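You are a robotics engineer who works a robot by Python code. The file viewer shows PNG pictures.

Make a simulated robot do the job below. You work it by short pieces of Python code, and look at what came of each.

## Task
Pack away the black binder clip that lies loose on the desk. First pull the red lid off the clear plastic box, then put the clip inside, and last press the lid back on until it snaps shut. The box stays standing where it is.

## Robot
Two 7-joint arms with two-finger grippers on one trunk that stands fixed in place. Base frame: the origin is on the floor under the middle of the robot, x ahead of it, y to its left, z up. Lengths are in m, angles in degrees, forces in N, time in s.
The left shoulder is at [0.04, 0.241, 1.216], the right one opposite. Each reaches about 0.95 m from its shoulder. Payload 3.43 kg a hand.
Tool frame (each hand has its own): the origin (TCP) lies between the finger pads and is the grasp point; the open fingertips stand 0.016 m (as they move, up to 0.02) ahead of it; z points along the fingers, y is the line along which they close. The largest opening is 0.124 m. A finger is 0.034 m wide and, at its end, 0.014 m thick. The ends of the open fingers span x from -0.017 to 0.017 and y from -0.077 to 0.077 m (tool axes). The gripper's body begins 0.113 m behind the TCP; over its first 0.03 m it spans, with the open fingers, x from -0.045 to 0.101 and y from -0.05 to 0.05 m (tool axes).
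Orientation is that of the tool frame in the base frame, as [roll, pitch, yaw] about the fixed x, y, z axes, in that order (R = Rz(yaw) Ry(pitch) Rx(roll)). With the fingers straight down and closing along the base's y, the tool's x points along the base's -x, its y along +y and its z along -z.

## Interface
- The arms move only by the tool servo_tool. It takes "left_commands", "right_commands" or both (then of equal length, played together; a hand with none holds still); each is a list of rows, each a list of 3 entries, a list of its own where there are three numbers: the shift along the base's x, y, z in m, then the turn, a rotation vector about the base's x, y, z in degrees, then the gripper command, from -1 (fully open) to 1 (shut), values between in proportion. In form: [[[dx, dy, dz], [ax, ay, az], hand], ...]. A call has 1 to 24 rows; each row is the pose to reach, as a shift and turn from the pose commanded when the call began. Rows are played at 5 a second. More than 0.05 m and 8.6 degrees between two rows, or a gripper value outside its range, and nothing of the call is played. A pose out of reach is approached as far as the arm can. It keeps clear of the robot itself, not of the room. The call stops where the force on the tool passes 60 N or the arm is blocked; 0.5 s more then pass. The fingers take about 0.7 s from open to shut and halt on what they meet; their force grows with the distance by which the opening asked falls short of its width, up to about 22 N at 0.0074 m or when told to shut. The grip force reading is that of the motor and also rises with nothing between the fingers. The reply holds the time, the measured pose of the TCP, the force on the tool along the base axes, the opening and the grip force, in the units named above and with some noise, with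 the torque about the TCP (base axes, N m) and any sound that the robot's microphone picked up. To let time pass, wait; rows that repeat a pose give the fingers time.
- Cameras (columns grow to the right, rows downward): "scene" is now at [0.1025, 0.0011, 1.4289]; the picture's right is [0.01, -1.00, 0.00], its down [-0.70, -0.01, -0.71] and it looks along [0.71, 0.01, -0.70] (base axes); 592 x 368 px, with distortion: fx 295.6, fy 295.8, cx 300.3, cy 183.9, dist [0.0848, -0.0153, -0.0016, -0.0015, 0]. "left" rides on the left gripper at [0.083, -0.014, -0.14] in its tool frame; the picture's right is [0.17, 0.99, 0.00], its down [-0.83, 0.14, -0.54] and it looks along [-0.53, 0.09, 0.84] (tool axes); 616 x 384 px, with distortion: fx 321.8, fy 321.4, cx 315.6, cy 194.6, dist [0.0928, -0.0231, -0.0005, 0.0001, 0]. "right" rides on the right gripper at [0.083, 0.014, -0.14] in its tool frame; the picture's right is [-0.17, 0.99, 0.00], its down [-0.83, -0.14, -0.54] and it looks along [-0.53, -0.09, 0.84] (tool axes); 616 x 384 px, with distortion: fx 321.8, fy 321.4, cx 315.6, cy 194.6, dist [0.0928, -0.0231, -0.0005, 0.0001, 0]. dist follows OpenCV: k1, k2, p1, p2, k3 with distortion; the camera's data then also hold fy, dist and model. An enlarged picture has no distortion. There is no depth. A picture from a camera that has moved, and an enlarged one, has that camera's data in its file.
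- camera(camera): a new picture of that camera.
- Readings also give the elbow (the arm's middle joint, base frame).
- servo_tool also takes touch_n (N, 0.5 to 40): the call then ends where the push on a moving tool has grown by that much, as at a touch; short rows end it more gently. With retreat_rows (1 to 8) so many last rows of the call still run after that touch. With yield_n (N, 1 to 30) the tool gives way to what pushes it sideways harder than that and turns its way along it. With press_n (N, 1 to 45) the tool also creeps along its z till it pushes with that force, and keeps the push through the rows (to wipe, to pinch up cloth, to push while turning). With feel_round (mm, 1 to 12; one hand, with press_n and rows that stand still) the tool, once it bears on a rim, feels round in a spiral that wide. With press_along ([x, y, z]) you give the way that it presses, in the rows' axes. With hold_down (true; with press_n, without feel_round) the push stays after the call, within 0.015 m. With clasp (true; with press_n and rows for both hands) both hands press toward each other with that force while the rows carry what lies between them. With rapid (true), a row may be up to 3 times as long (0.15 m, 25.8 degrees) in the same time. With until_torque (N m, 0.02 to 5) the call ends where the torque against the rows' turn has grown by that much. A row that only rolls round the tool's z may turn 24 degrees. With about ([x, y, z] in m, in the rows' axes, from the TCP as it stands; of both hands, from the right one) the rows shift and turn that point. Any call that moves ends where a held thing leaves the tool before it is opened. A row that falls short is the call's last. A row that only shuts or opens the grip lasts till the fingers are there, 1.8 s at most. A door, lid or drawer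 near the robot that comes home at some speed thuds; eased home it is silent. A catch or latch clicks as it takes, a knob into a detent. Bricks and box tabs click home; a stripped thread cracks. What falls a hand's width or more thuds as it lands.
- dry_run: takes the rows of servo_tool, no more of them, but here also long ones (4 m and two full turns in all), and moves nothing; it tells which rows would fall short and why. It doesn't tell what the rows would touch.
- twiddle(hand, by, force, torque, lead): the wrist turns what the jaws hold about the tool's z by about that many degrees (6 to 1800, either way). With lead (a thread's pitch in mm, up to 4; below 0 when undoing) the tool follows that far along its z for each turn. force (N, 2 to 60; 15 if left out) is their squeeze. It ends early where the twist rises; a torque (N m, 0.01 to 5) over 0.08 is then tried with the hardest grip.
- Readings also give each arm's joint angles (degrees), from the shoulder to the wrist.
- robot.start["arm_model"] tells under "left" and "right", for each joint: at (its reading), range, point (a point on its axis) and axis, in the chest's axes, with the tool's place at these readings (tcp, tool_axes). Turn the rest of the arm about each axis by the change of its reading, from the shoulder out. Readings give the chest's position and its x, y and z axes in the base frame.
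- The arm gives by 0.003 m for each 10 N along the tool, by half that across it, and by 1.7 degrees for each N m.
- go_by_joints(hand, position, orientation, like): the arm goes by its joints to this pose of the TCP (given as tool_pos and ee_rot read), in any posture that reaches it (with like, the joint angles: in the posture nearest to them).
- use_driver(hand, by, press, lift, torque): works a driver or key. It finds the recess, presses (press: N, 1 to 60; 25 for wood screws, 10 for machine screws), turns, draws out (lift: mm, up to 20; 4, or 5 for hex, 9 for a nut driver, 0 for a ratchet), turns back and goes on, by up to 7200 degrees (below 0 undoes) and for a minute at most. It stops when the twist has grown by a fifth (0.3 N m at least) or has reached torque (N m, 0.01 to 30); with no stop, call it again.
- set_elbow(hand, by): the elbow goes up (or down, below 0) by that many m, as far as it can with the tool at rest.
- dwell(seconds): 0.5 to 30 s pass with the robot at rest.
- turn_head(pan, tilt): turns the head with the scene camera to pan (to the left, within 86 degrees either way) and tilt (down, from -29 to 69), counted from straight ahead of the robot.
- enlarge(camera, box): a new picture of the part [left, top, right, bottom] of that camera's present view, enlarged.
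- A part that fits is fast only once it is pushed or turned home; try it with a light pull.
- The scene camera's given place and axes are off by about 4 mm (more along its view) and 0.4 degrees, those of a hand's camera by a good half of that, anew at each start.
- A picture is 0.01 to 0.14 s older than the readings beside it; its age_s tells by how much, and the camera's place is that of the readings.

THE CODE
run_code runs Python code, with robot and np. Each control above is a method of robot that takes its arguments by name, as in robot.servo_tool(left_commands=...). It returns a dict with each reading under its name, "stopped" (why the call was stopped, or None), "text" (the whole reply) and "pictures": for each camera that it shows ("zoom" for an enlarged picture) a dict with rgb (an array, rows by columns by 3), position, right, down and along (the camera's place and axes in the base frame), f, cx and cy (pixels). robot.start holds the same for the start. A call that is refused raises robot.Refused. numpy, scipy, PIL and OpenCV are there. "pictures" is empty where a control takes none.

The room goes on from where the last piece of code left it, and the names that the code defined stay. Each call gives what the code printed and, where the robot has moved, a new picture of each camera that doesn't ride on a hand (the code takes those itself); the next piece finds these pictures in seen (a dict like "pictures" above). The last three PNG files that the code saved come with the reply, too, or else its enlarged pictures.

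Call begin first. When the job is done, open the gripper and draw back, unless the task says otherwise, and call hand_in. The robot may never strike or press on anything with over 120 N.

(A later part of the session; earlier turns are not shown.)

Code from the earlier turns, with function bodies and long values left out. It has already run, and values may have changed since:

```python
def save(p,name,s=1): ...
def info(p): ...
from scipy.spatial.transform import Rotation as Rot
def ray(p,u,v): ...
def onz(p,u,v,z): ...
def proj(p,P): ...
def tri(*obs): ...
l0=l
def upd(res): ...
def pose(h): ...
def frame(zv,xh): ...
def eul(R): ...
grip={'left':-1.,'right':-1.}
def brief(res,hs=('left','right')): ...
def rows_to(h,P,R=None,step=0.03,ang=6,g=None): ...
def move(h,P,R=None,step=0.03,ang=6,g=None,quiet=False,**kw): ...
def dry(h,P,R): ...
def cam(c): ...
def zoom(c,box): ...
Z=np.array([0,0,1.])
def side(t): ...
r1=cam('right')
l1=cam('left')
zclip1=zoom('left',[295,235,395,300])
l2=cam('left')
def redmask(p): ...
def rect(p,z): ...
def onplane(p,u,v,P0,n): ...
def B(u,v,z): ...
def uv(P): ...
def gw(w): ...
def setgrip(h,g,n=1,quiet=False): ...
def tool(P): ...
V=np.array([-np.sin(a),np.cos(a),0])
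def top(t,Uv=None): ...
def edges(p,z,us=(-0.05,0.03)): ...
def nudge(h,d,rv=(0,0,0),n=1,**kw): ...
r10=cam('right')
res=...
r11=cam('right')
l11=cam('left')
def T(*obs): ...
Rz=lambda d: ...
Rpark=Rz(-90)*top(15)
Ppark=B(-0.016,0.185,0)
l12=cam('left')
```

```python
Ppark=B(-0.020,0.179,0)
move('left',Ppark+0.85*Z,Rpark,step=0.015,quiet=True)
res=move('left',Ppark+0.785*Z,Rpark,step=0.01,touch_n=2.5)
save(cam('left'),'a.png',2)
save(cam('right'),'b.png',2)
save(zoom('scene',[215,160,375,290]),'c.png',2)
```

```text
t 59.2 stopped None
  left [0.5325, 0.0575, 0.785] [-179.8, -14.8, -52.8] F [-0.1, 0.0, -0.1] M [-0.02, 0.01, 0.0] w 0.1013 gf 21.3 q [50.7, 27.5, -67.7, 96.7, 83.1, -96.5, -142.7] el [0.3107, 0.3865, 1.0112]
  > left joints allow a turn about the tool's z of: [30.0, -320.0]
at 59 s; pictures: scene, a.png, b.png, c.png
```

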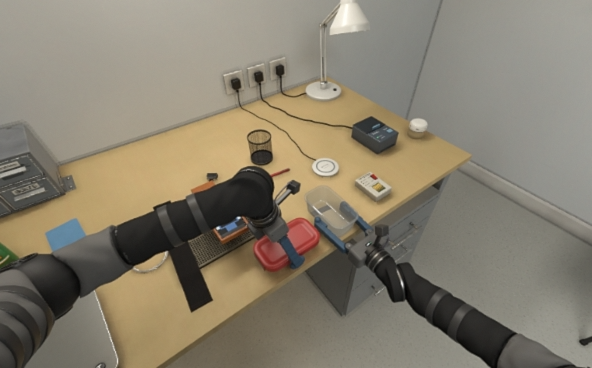

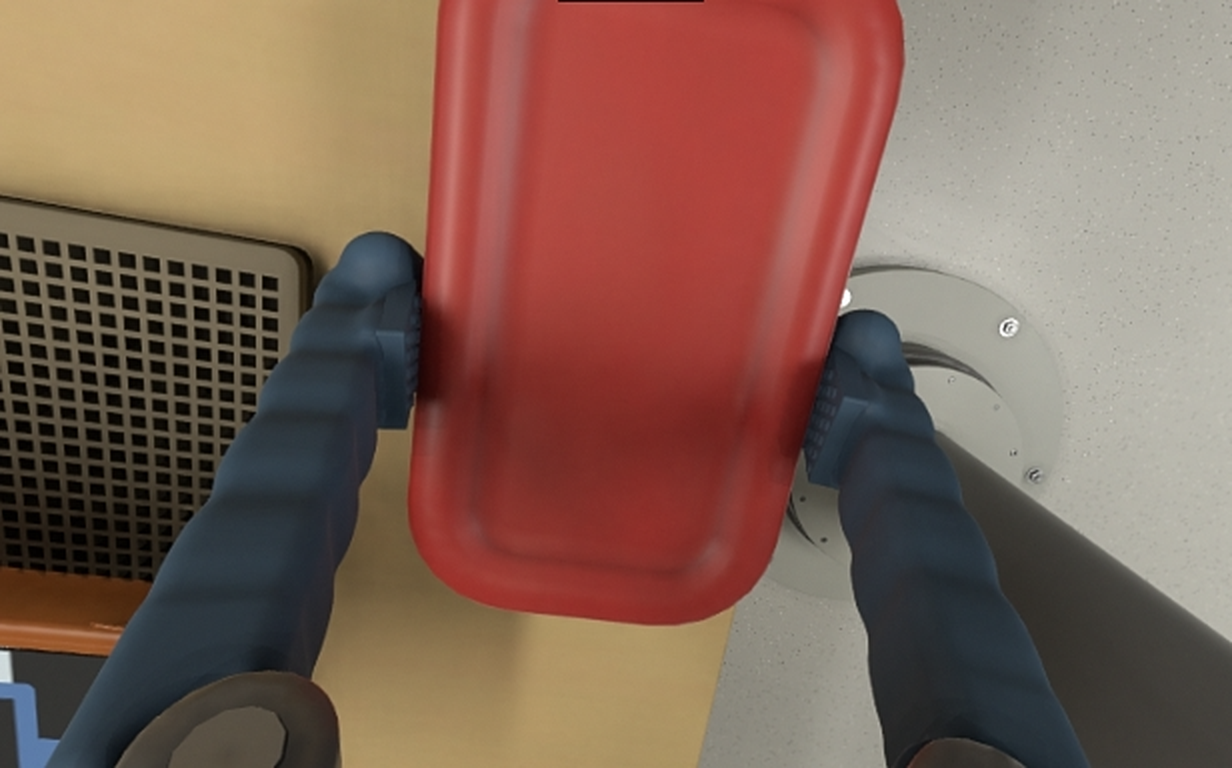

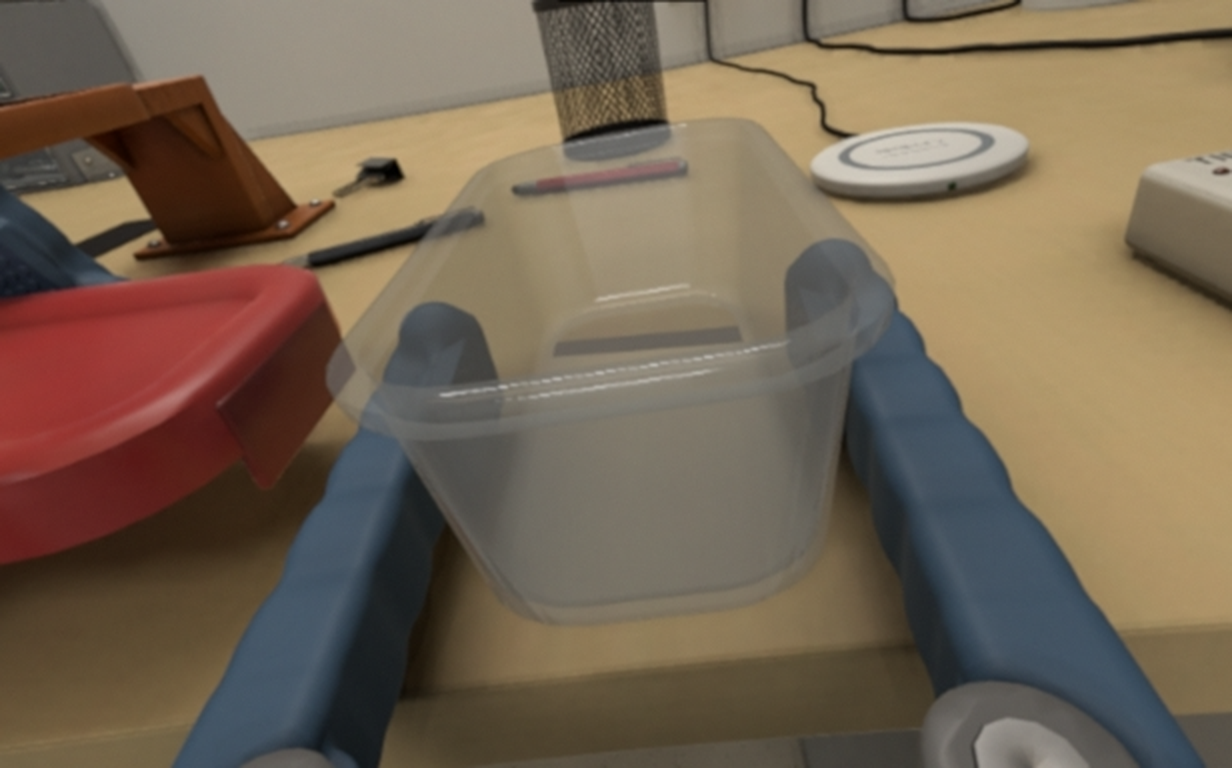

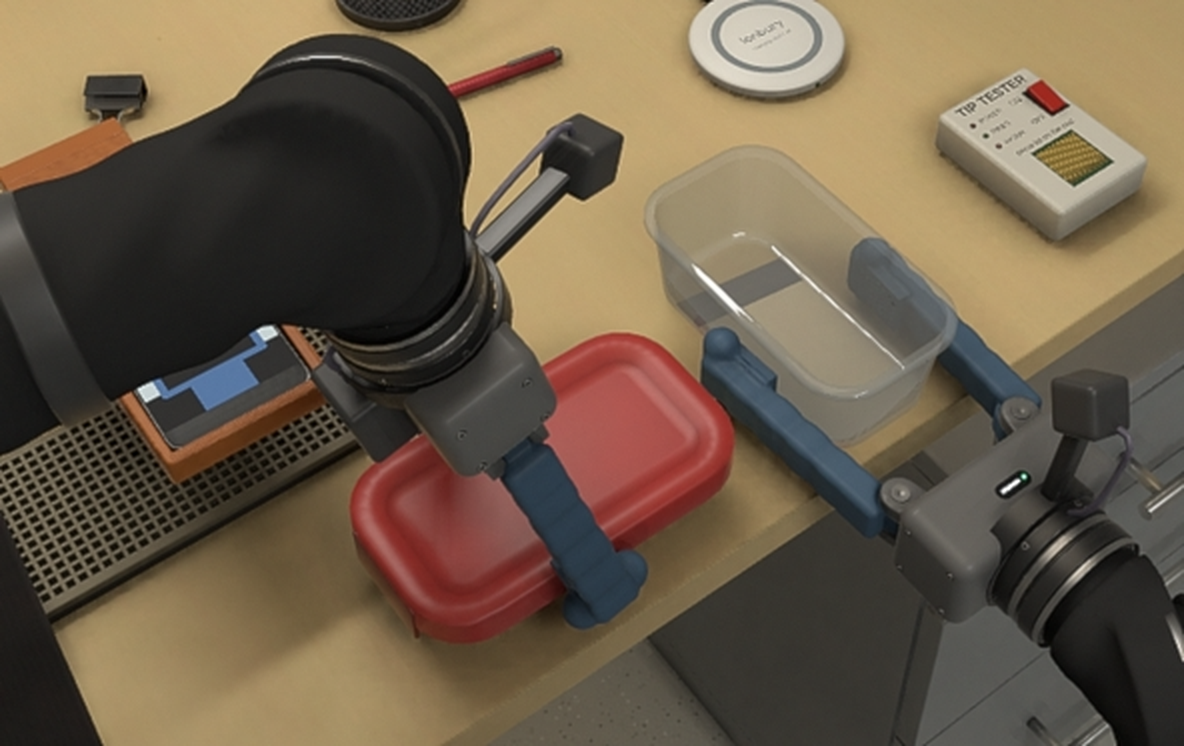

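```python
res=nudge('left',-0.015*Z,n=4,touch_n=2.5);brief(res,('left',))
res=nudge('left',-0.018*Z,n=14,touch_n=2.0);brief(res,('left',))
res=upd(robot.dwell(seconds=0.5));brief(res,('left',))
l13=cam('left');save(l13,'a.png',2)
save(cam('right'),'b.png',2)
save(zoom('scene',[240,200,340,290]),'c.png',2)
```

```text
t 60.5 stopped None
  left [0.5347, 0.0564, 0.7718] [-179.8, -14.8, -52.8] F [0.0, 0.6, -0.2] M [0.02, 0.01, 0.01] w 0.1013 gf 21.1 q [48.9, 26.8, -66.9, 95.2, 81.1, -95.4, -144.4] el [0.3017, 0.3796, 1.0004]
  > left joints allow a turn about the tool's z of: [30.0, -330.0]
t 63.0 stopped stopped in row 10 (left hand): the force on the tool changed by as much as was asked; the commanded pose now lies on the row's line, as far along as the tool got
  left [0.5334, 0.0582, 0.7598] [-179.8, -14.6, -52.7] F [0.5, -0.1, 0.1] M [0.02, 0.01, -0.01] w 0.1013 gf 21.0 q [48.1, 26.7, -67.1, 94.3, 80.0, -94.1, -145.4] el [0.3004, 0.3797, 0.9981]
  > left joints allow a turn about the tool's z of: [20.0, -340.0]
  > stopped in row 10 (left hand): the force on the tool changed by as much as was asked; the commanded pose now lies on the row's line, as far along as the tool got
t 63.5 stopped None
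  left [0.5334, 0.0583, 0.7598] [-179.8, -14.6, -52.7] F [0.8, -0.2, 0.1] M [0.02, 0.01, -0.02] w 0.1013 gf 20.8 q [48.0, 26.7, -67.1, 94.3, 80.0, -94.1, -145.4] el [0.3004, 0.3797, 0.9981]
at 63 s; pictures: scene, a.png, b.png, c.png
```

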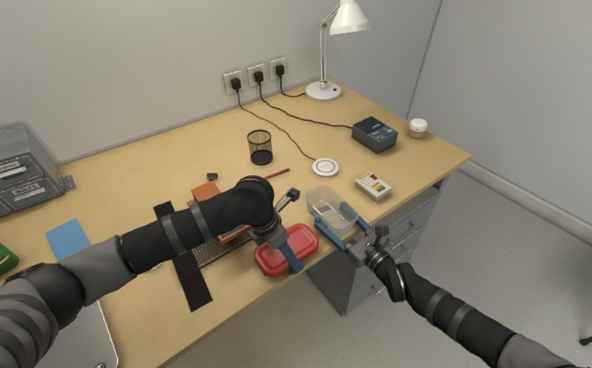

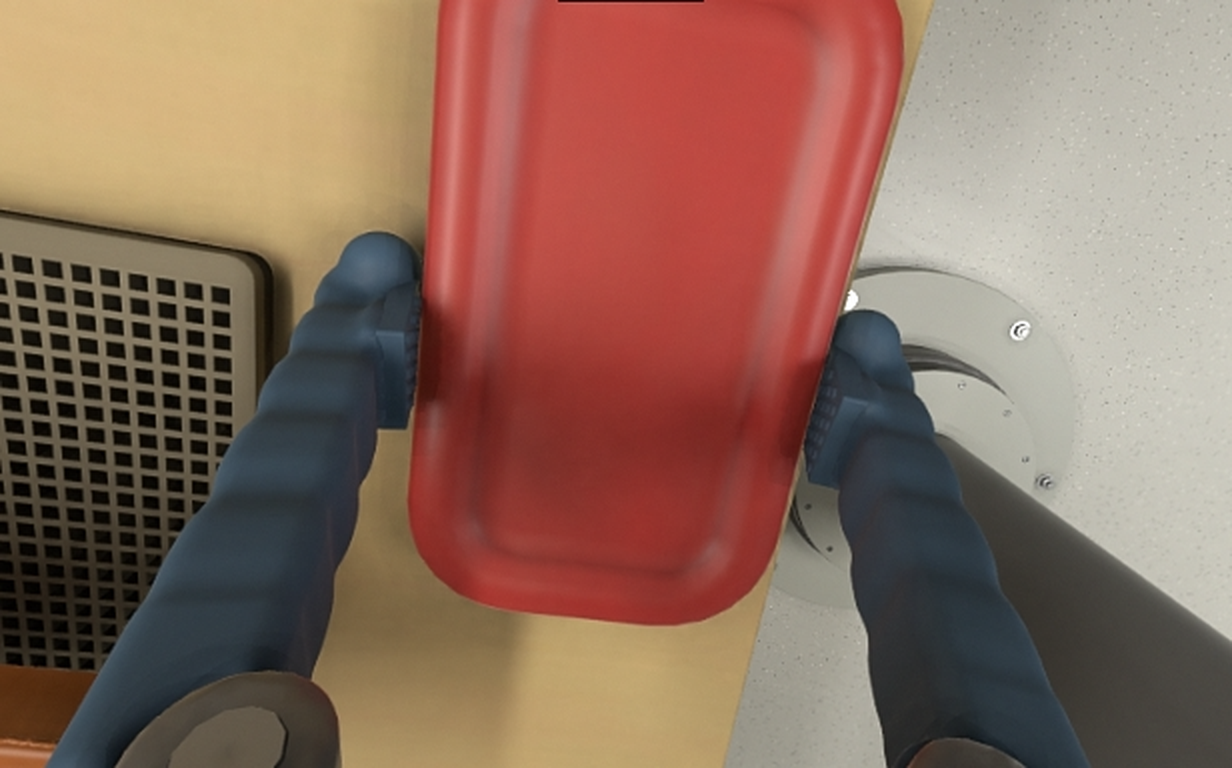

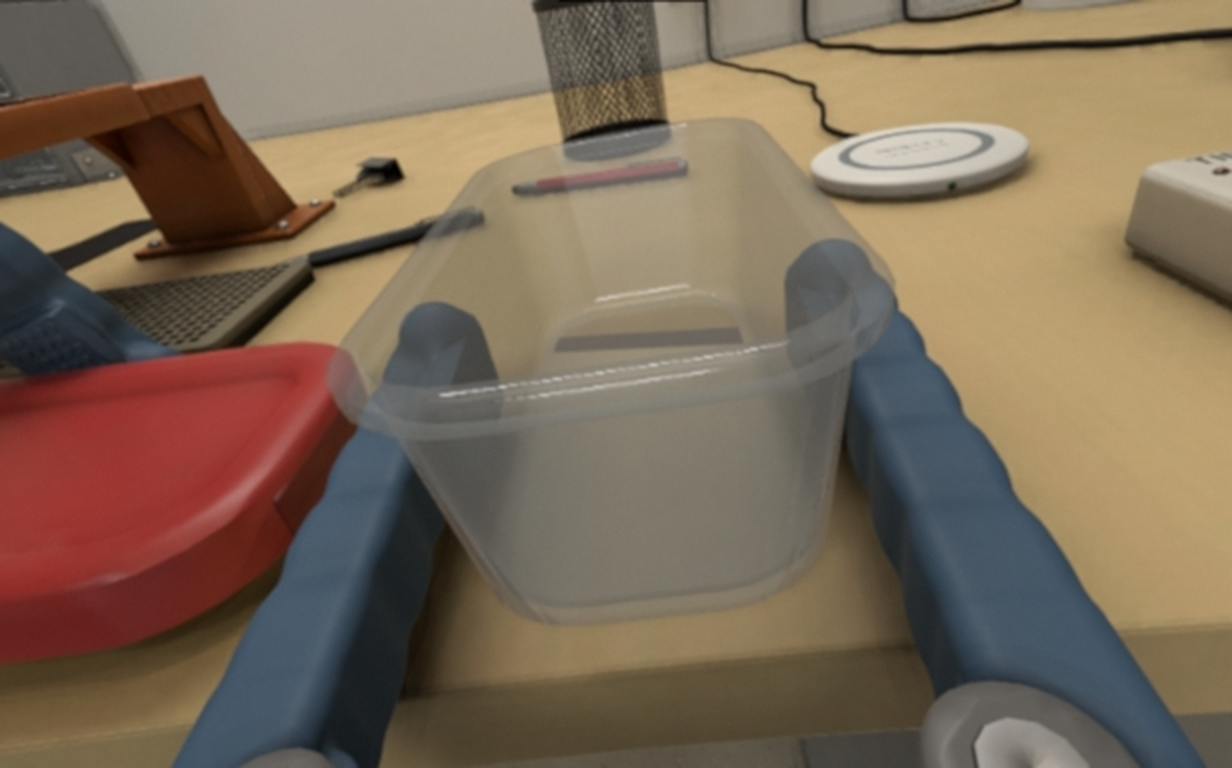

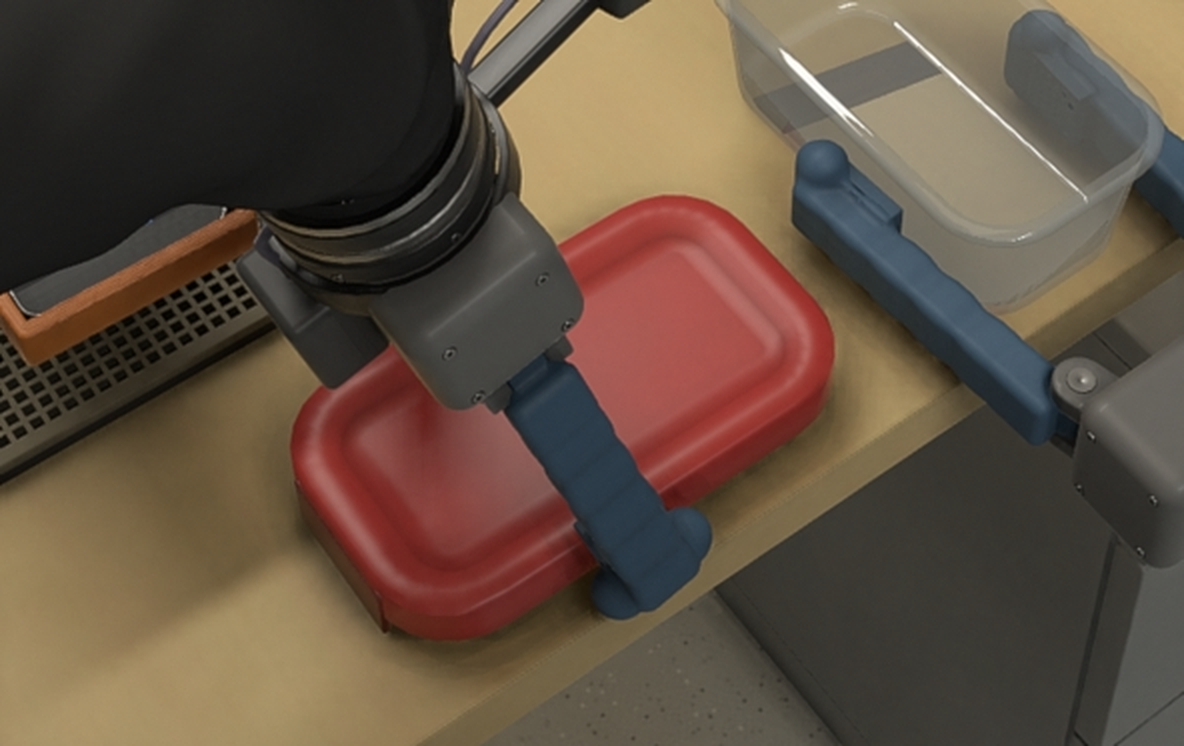

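```python
Ppk,Rpk=pose('left')
rows=[[[0,0,0],[0,0,0],gw(w)] for w in (0.094,0.098,0.101,0.104,0.108,0.112,0.116,0.116)]
grip['left']=gw(0.116)
res=upd(robot.servo_tool(left_commands=rows));brief(res,('left',))
l14=cam('left');save(l14,'a.png',2)
save(cam('right'),'b.png',2)
save(zoom('scene',[240,200,340,290]),'c.png',2)
```

```text
t 65.8 stopped None
  left [0.5335, 0.0588, 0.7614] [179.8, -14.7, -52.7] F [-0.3, 0.0, 0.5] M [-0.03, -0.01, 0.0] w 0.1156 gf 0.1 q [48.2, 26.6, -67.1, 94.0, 80.3, -94.1, -145.7] el [0.3007, 0.3811, 0.9965]
  > left joints allow a turn about the tool's z of: [20.0, -340.0]
at 66 s; pictures: scene, a.png, b.png, c.png
```

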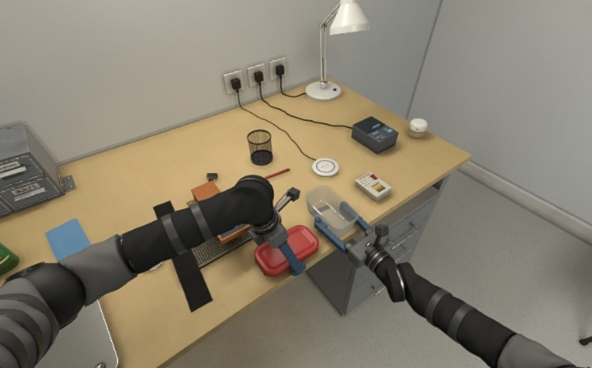

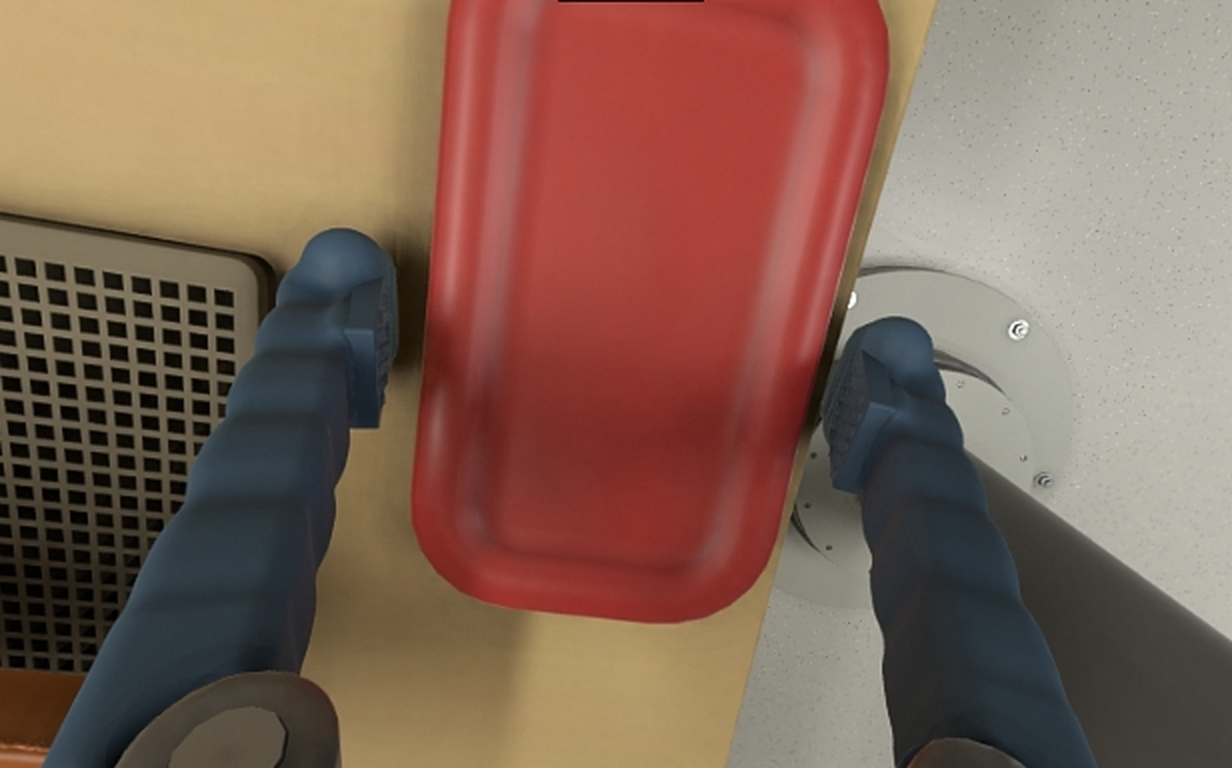

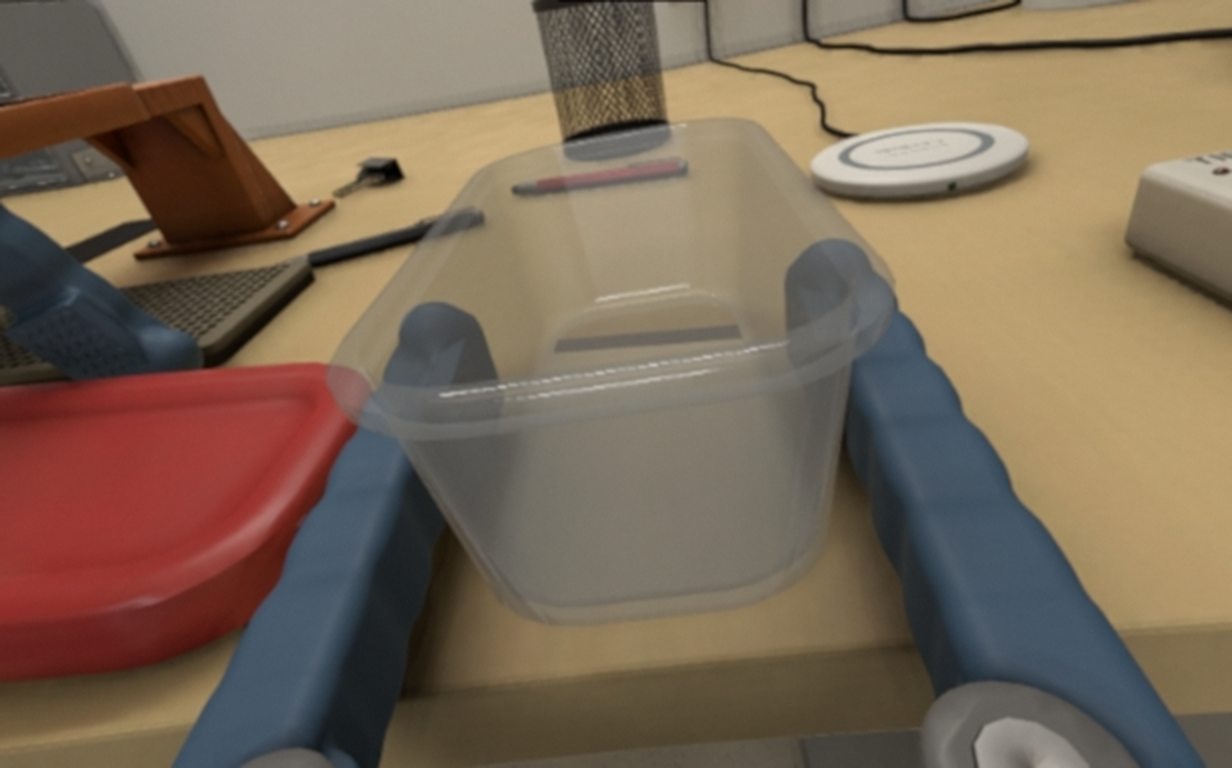

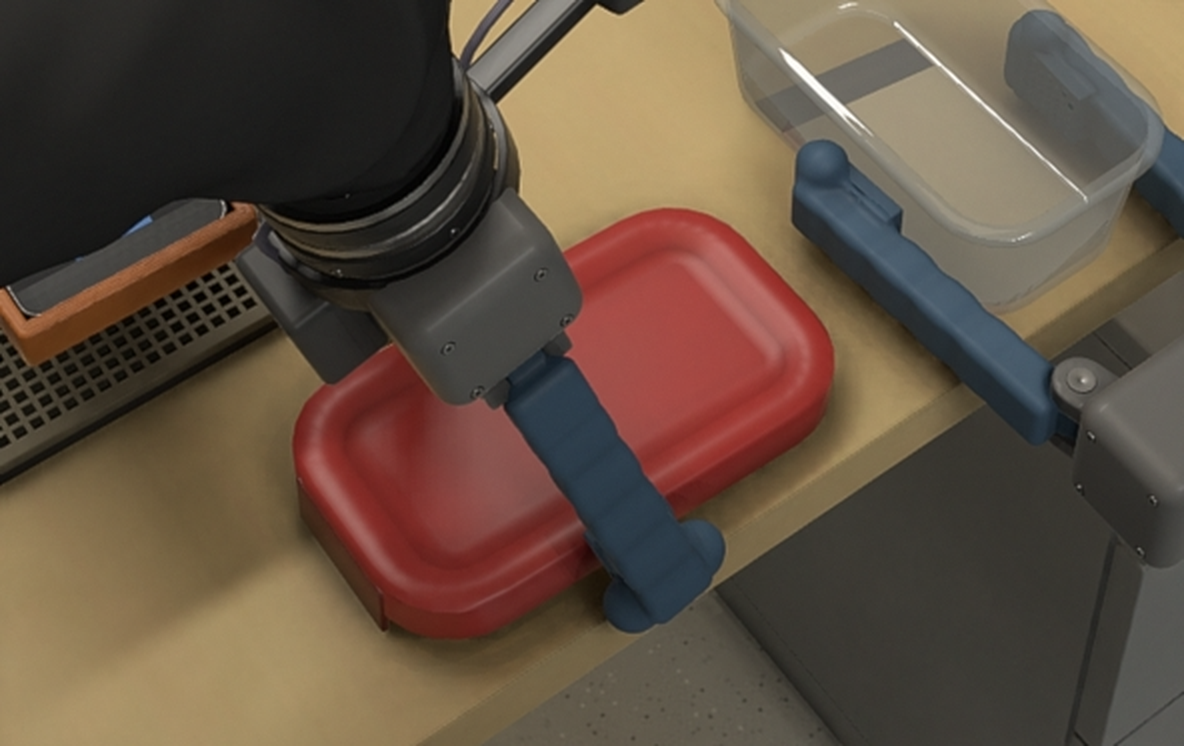

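```python
res=nudge('left',0.03*Z,n=4);res=nudge('left',0.13*Z,n=5);brief(res,('left',))
lpark=cam('left');save(lpark,'a.png',2)
def lean(t,az):
    return top(t,np.array([np.cos(np.radians(az)),np.sin(np.radians(az)),0]))
move('left',[0.66,0.25,0.97],lean(30,0),ang=6)
for az in (0,-10,-20):
    for t in (30,33,36,40):
        print(az,t,end=' ');dry('left',[0.829,0.309,0.763],lean(t,az))
move('left',[0.78,0.309,0.90],lean(36,0),ang=6)
l15=cam('left');save(l15,'b.png',2)
```

```text
t 68.6 stopped None
  left [0.5333, 0.0555, 0.9207] [179.9, -14.7, -52.7] F [0.3, 0.0, 0.0] M [0.01, 0.01, 0.01] w 0.1156 gf 0.1 q [65.1, 29.1, -67.1, 104.0, 102.5, -109.8, -129.7] el [0.3462, 0.3966, 1.0884]
  > left joints allow a turn about the tool's z of: [40.0, -310.0]
t 71.2 stopped None
  left [0.6597, 0.255, 0.9711] [179.9, -29.9, 0.2] F [-1.0, 0.1, -0.1] M [0.02, 0.0, -0.01] w 0.1156 gf 0.1 q [63.5, 43.8, -58.0, 99.8, 82.9, -102.3, -101.5] el [0.2976, 0.4759, 1.1029]
  > left joints allow a turn about the tool's z of: [70.0, -320.0]
0 30 left hand would fall short: row 1 (row 1: the arm is stretched; short by 0.009 m and 0.0 degrees; no clear posture reaches the last pose from here)
0 33 every row is in reach
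0 36 every row is in reach
0 40 every row is in reach
-10 30 left hand would fall short: row 1 (row 1: joint 7 at its end (1 is at the shoulder); short by 0.019 m and 1.0 degrees; no clear posture reaches the last pose from here)
-10 33 left hand would fall short: row 1 (row 1: joint 7 at its end (1 is at the shoulder); short by 0.012 m and 1.0 degrees; no clear posture reaches the last pose from here)
-10 36 left hand would fall short: row 1 (row 1: joint 7 at its end (1 is at the shoulder); short by 0.009 m and 0.0 degrees; another posture of the arm reaches the last pose)
-10 40 every row is in reach
-20 30 left hand would fall short: row 1 (row 1: joint 7 at its end (1 is at the shoulder); short by 0.044 m and 3.0 degrees; no clear posture reaches the last pose from here)
-20 33 left hand would fall short: row 1 (row 1: joint 7 at its end (1 is at the shoulder); short by 0.042 m and 3.0 degrees; no clear posture reaches the last pose from here)
-20 36 left hand would fall short: row 1 (row 1: joint 7 at its end (1 is at the shoulder); short by 0.041 m and 3.0 degrees; no clear posture reaches the last pose from here)
-20 40 left hand would fall short: row 1 (row 1: joint 7 at its end (1 is at the shoulder); short by 0.04 m and 3.0 degrees; no clear posture reaches the last pose from here)
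t 72.9 stopped None
  left [0.7789, 0.3056, 0.8996] [-179.6, -36.0, 0.0] F [0.5, 0.2, -0.2] M [0.01, -0.02, 0.0] w 0.1156 gf 0.1 q [61.1, 34.8, -56.4, 70.0, 66.2, -75.6, -128.8] el [0.3224, 0.4273, 1.0781]
  > left joints allow a turn about the tool's z of: [40.0, -360.0]
at 73 s; pictures: scene, a.png, b.png
```

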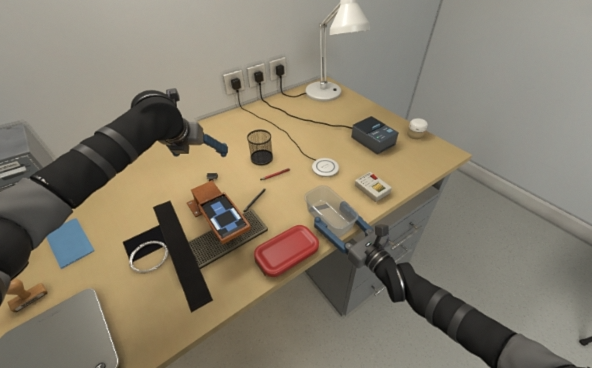

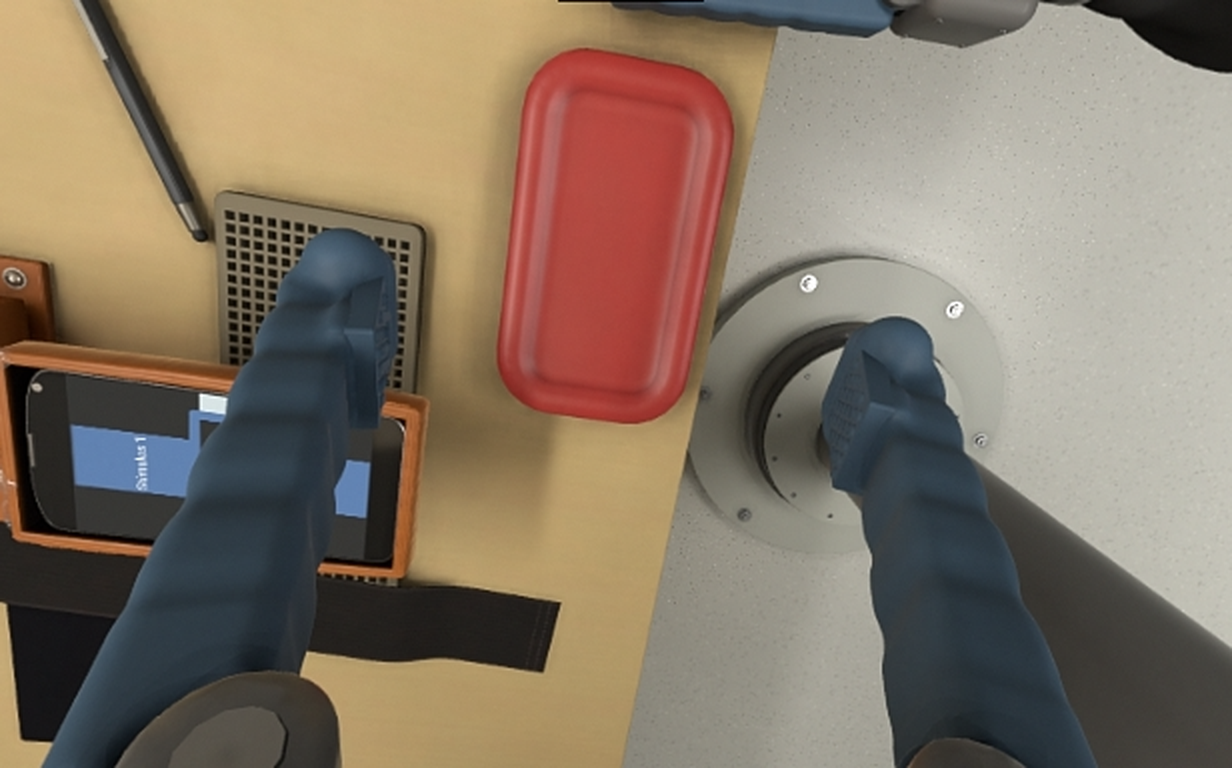

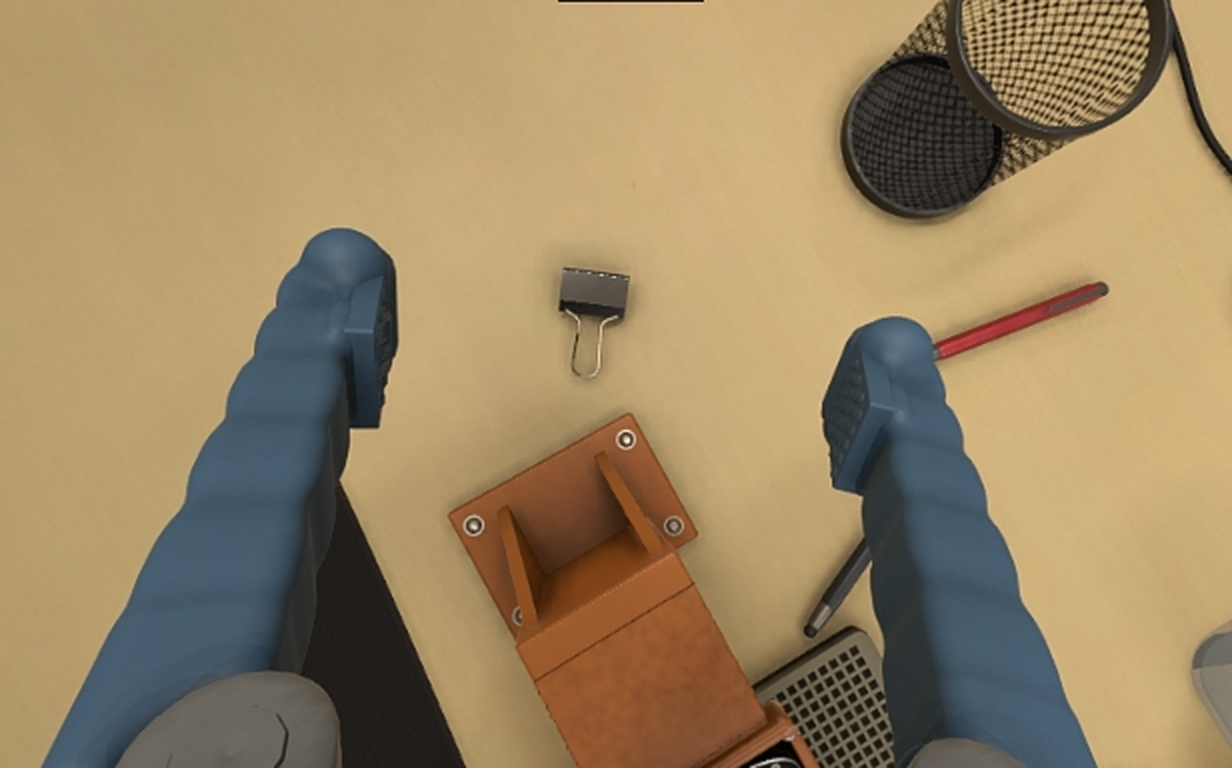

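```python
zclip2=zoom('left',[255,115,345,200]);save(zclip2,'a.png',2)
print('back R top',T((l15,674,552),(l1,756,527),(l0,631,418)))
print('back R crease',T((l15,695,583),(zclip1,1028,270)))
print('back R top2',T((l15,674,552),(zclip1,1007,343)))
print('back L',T((l15,516,646),(l0,718,385)))
print('screw',T((l15,626,439),(zclip1,791,112)))
print('clip far L',T((l15,563,269),(zclip1,603,553)));print('clip far R',T((l15,630,275),(zclip1,460,453)))
print('loop',T((l15,585,378),(zclip1,758,272)))
# hand outline seen from the side
zs=zoom('scene',[140,95,260,200]);save(zs,'b.png',2)
for t in (33,34,36):
    M_=lean(t,0).as_matrix();P=np.array([0.829,0.309,0.763])
    print(t,[P+M_@np.array(q) for q in [(-0.045,0,-0.113),(-0.045,0,-0.143),(-0.024,0.05,-0.113),(-0.024,0.05,-0.143)]])
```

```text
back R top (array([0.2642, 0.2336, 0.8265]), array([0.7241, 0.2725, 0.8265]), [0.0033, 0.0024, 0.0024])
back R crease (array([0.2523, 0.2336, 0.8283]), array([0.7147, 0.2653, 0.8283]), [0.0023, 0.0023])
back R top2 (array([0.2655, 0.2344, 0.8275]), array([0.7246, 0.274 , 0.8275]), [0.0026, 0.0026])
back L (array([0.2642, 0.2978, 0.8271]), array([0.685 , 0.3234, 0.8271]), [0.0033, 0.0033])
screw (array([0.3045, 0.2241, 0.7417]), array([0.7619, 0.2896, 0.7417]), [0.0026, 0.0026])
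clip far L (array([0.3925, 0.2105, 0.7501]), array([0.8399, 0.3323, 0.7501]), [0.0028, 0.0028])
clip far R (array([0.3742, 0.1837, 0.7495]), array([0.8418, 0.2999, 0.7495]), [0.002, 0.002])
loop (array([0.3414, 0.2268, 0.7373]), array([0.7895, 0.3141, 0.7373]), [0.0026, 0.0026])
33 [array([0.7297, 0.309 , 0.8333]), array([0.7134, 0.309 , 0.8584]), array([0.7473, 0.259 , 0.8447]), array([0.731 , 0.259 , 0.8699])]
34 [array([0.7285, 0.309 , 0.8315]), array([0.7117, 0.309 , 0.8564]), array([0.7459, 0.259 , 0.8433]), array([0.7291, 0.259 , 0.8681])]
36 [array([0.7262, 0.309 , 0.828 ]), array([0.7085, 0.309 , 0.8522]), array([0.7432, 0.259 , 0.8403]), array([0.7255, 0.259 , 0.8646])]
at 73 s; pictures: a.png, b.png
```

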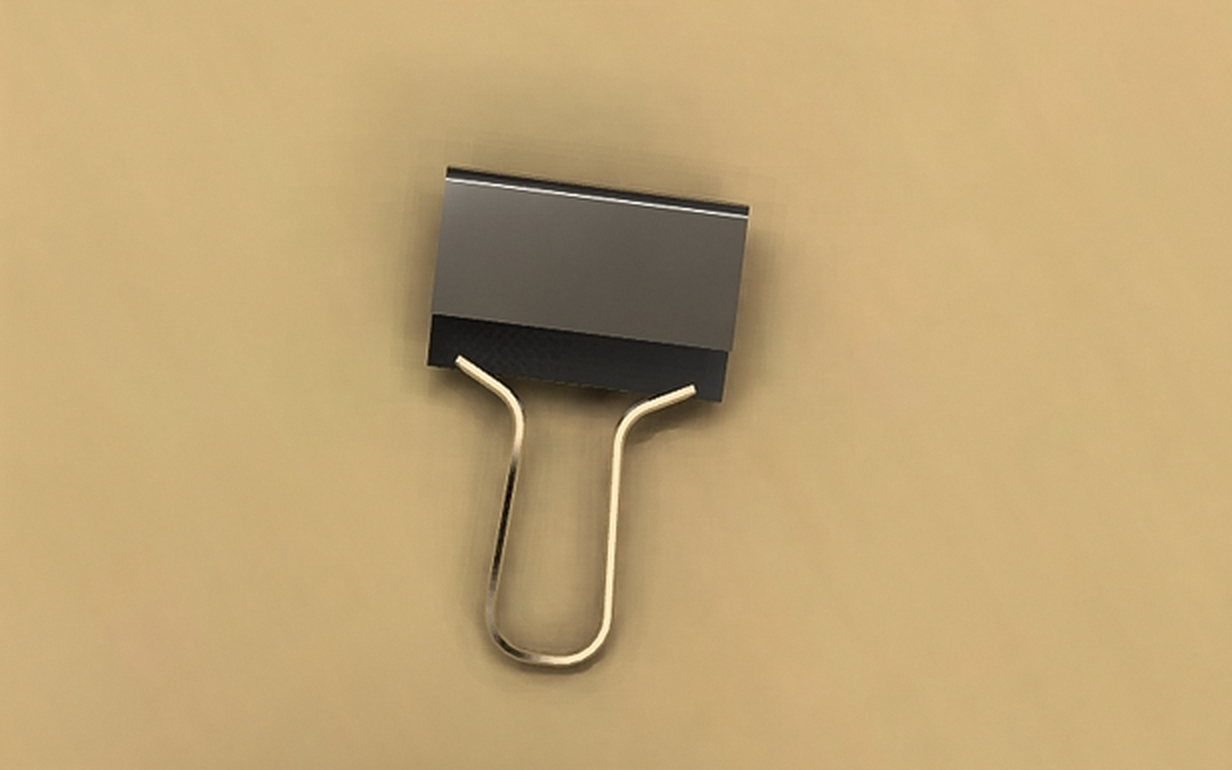

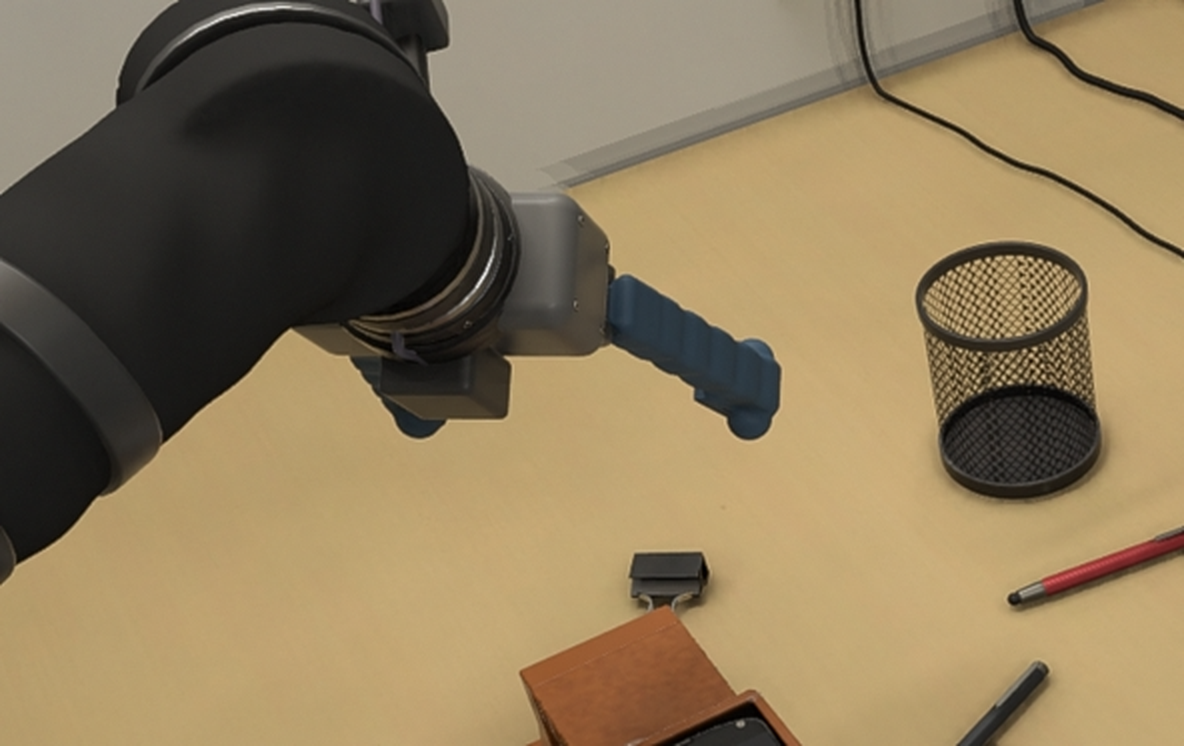

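```python
Rc=lean(34.5,2)
print([onz(zclip2,u/2,v/2,zz) for u,v,zz in [(447,178,0.755),(749,216,0.755),(429,366,0.745),(722,402,0.745)]])
dry('left',[0.831,0.317,0.761],Rc)
move('left',[0.825,0.317,0.87],Rc,g=gw(0.066),quiet=True)
move('left',[0.830,0.317,0.81],Rc,step=0.012,touch_n=4)
upd(robot.dwell(seconds=0.5))
l16=cam('left');save(l16,'a.png',2)
save(zoom('scene',[160,125,260,215]),'b.png',2)
save(zoom('right',[40,0,240,150]),'c.png',2)
print(pose('left')[0])
```

```text
[array([0.836 , 0.3335, 0.755 ]), array([0.8371, 0.3012, 0.755 ]), array([0.8176, 0.3329, 0.745 ]), array([0.8186, 0.3008, 0.745 ])]
left hand would fall short: row 1 (row 1: the arm is stretched; short by 0.005 m and 0.0 degrees; no clear posture reaches the last pose from here)
t 77.1 stopped None
  left [0.8314, 0.3159, 0.8062] [180.0, -34.7, 2.1] F [0.7, 0.2, -0.1] M [-0.01, 0.0, -0.01] w 0.066 gf 0.0 q [63.7, 19.2, -56.8, 33.1, 63.2, -55.5, -150.3] el [0.3644, 0.337, 1.0729]
  > left joints allow a turn about the tool's z of: [20.0, -340.0]
[0.8314 0.3161 0.8064]
at 78 s; pictures: scene, a.png, b.png, c.png
```

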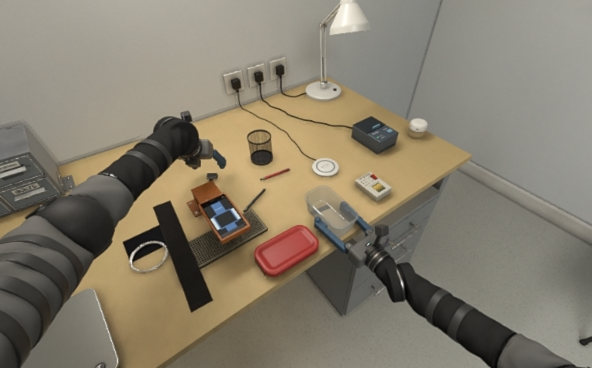

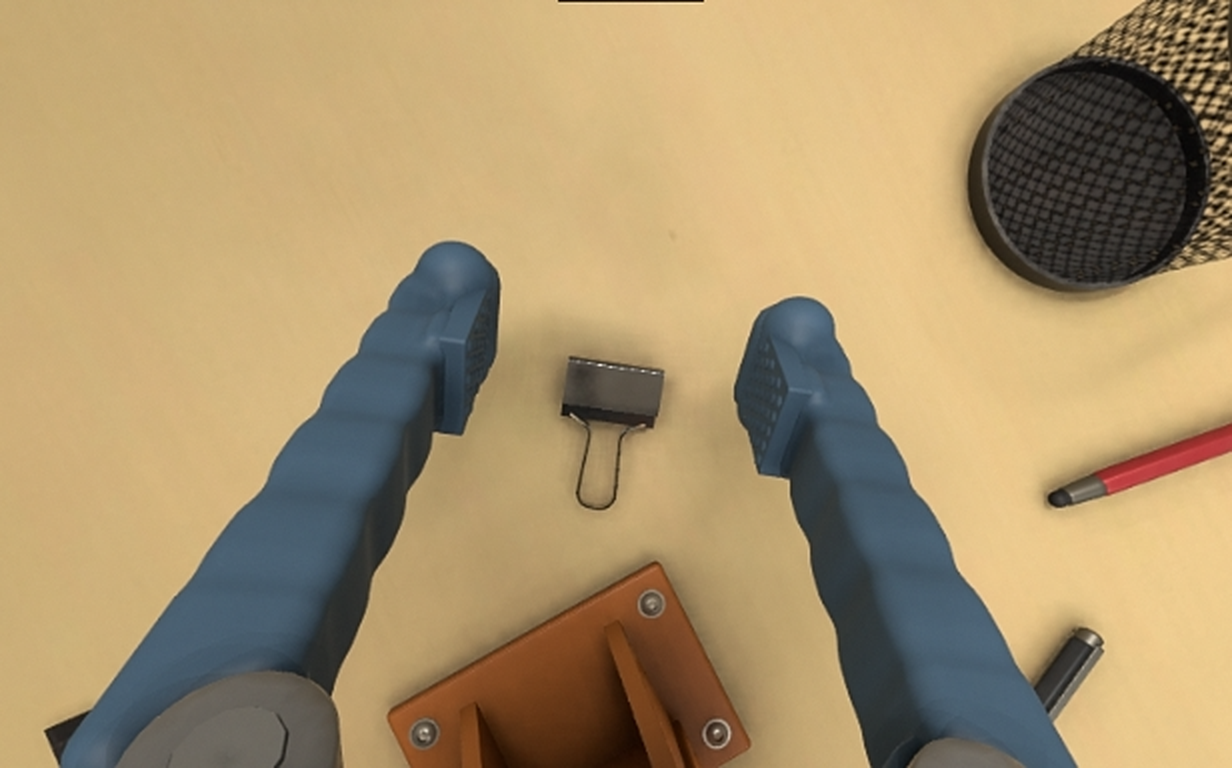

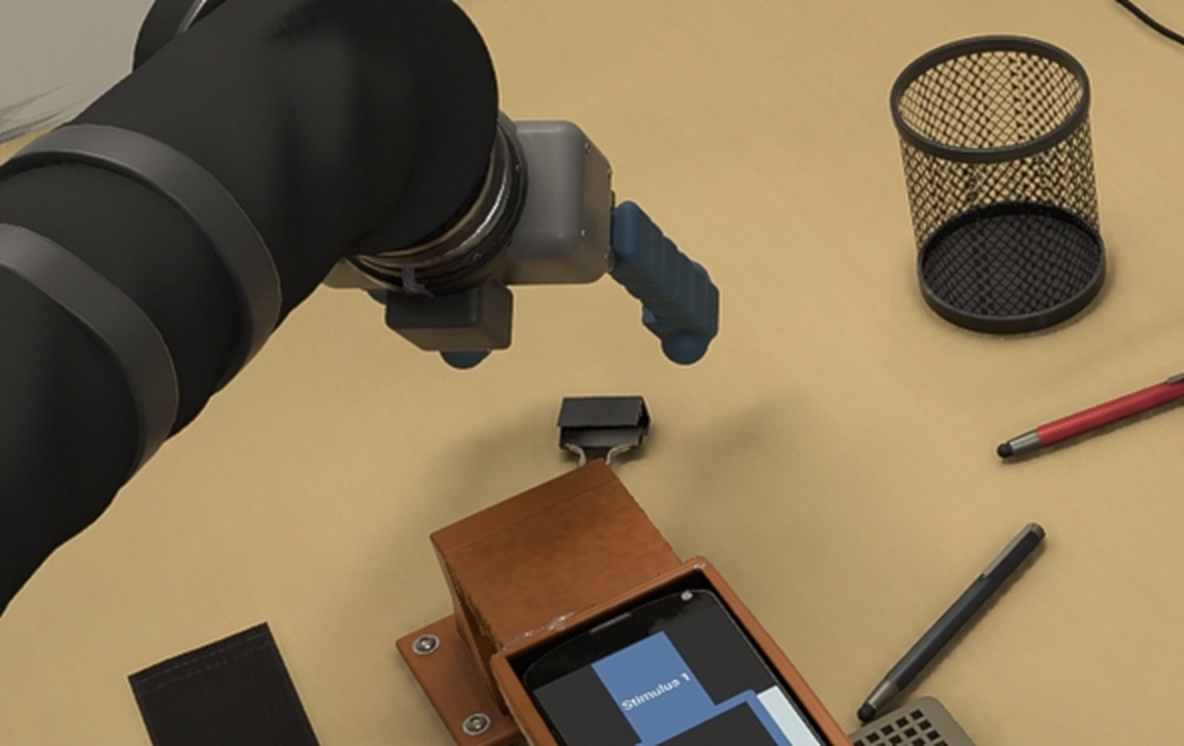

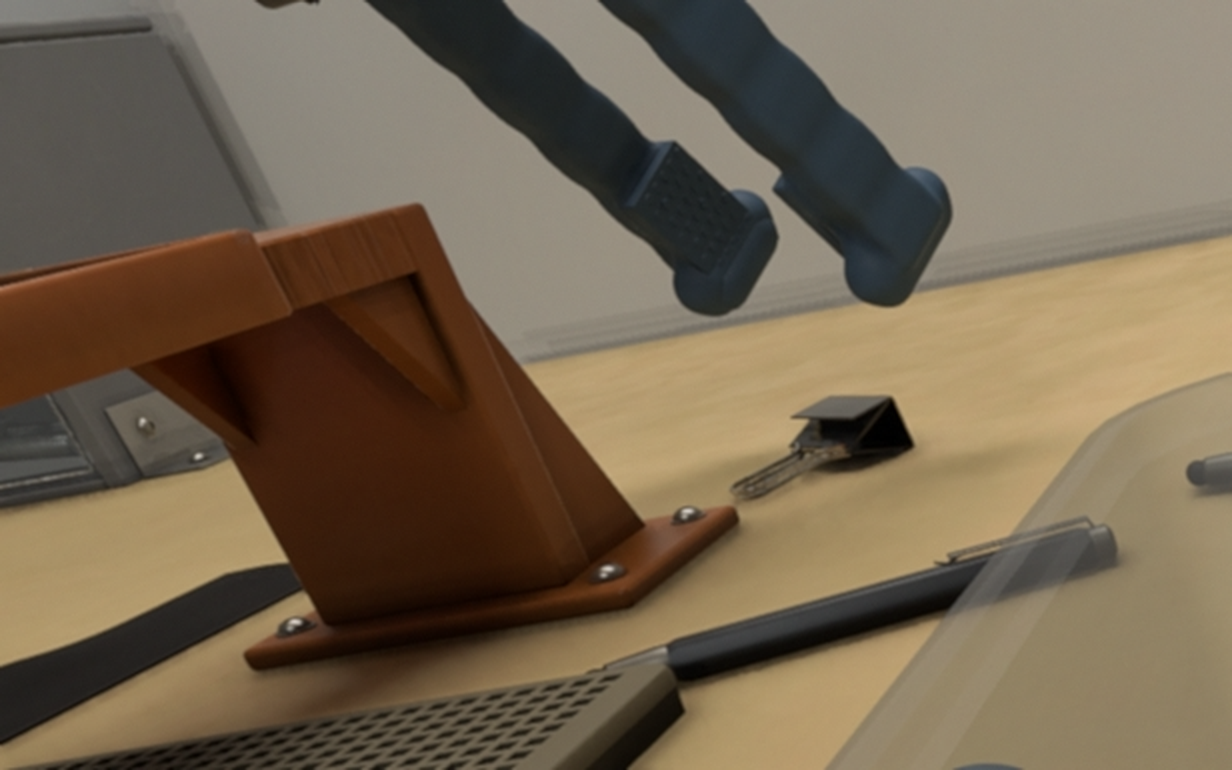

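```python
cc=np.array([onz(l16,u/2,v/2,zz) for u,v,zz in [(569,360,0.755),(664,372,0.755),(561,415,0.745),(654,428,0.745)]]);print(cc,cc.mean(0))
Rc=lean(37,2)
tg=np.array([cc.mean(0)[0]+0.0005,cc.mean(0)[1],0])
dry('left',tg+0.759*Z,Rc)
move('left',tg+0.80*Z,Rc,step=0.005,ang=1.5,touch_n=3,quiet=True)
move('left',tg+0.776*Z,Rc,step=0.005,touch_n=3)
upd(robot.dwell(seconds=0.5))
l17=cam('left');save(l17,'a.png',2)
save(zoom('scene',[160,125,260,215]),'b.png',2)
save(zoom('right',[40,0,240,150]),'c.png',2)
print(pose('left')[0],tg)
```

```text
[[0.8377 0.3333 0.755 ]
 [0.8394 0.3015 0.755 ]
 [0.8193 0.3328 0.745 ]
 [0.8203 0.3003 0.745 ]] [0.8292 0.317  0.75  ]
every row is in reach
t 80.3 stopped None
  left [0.829, 0.3181, 0.7752] [179.9, -37.0, 2.1] F [0.4, -0.1, -0.9] M [0.02, -0.01, 0.03] w 0.066 gf 0.1 q [61.1, 18.6, -57.4, 31.1, 60.4, -48.0, -152.1] el [0.3615, 0.3337, 1.0554]
  > left joints allow a turn about the tool's z of: [20.0, -350.0]
[0.8292 0.3179 0.7756] [0.8297 0.317  0.    ]
at 81 s; pictures: scene, a.png, b.png, c.png
```

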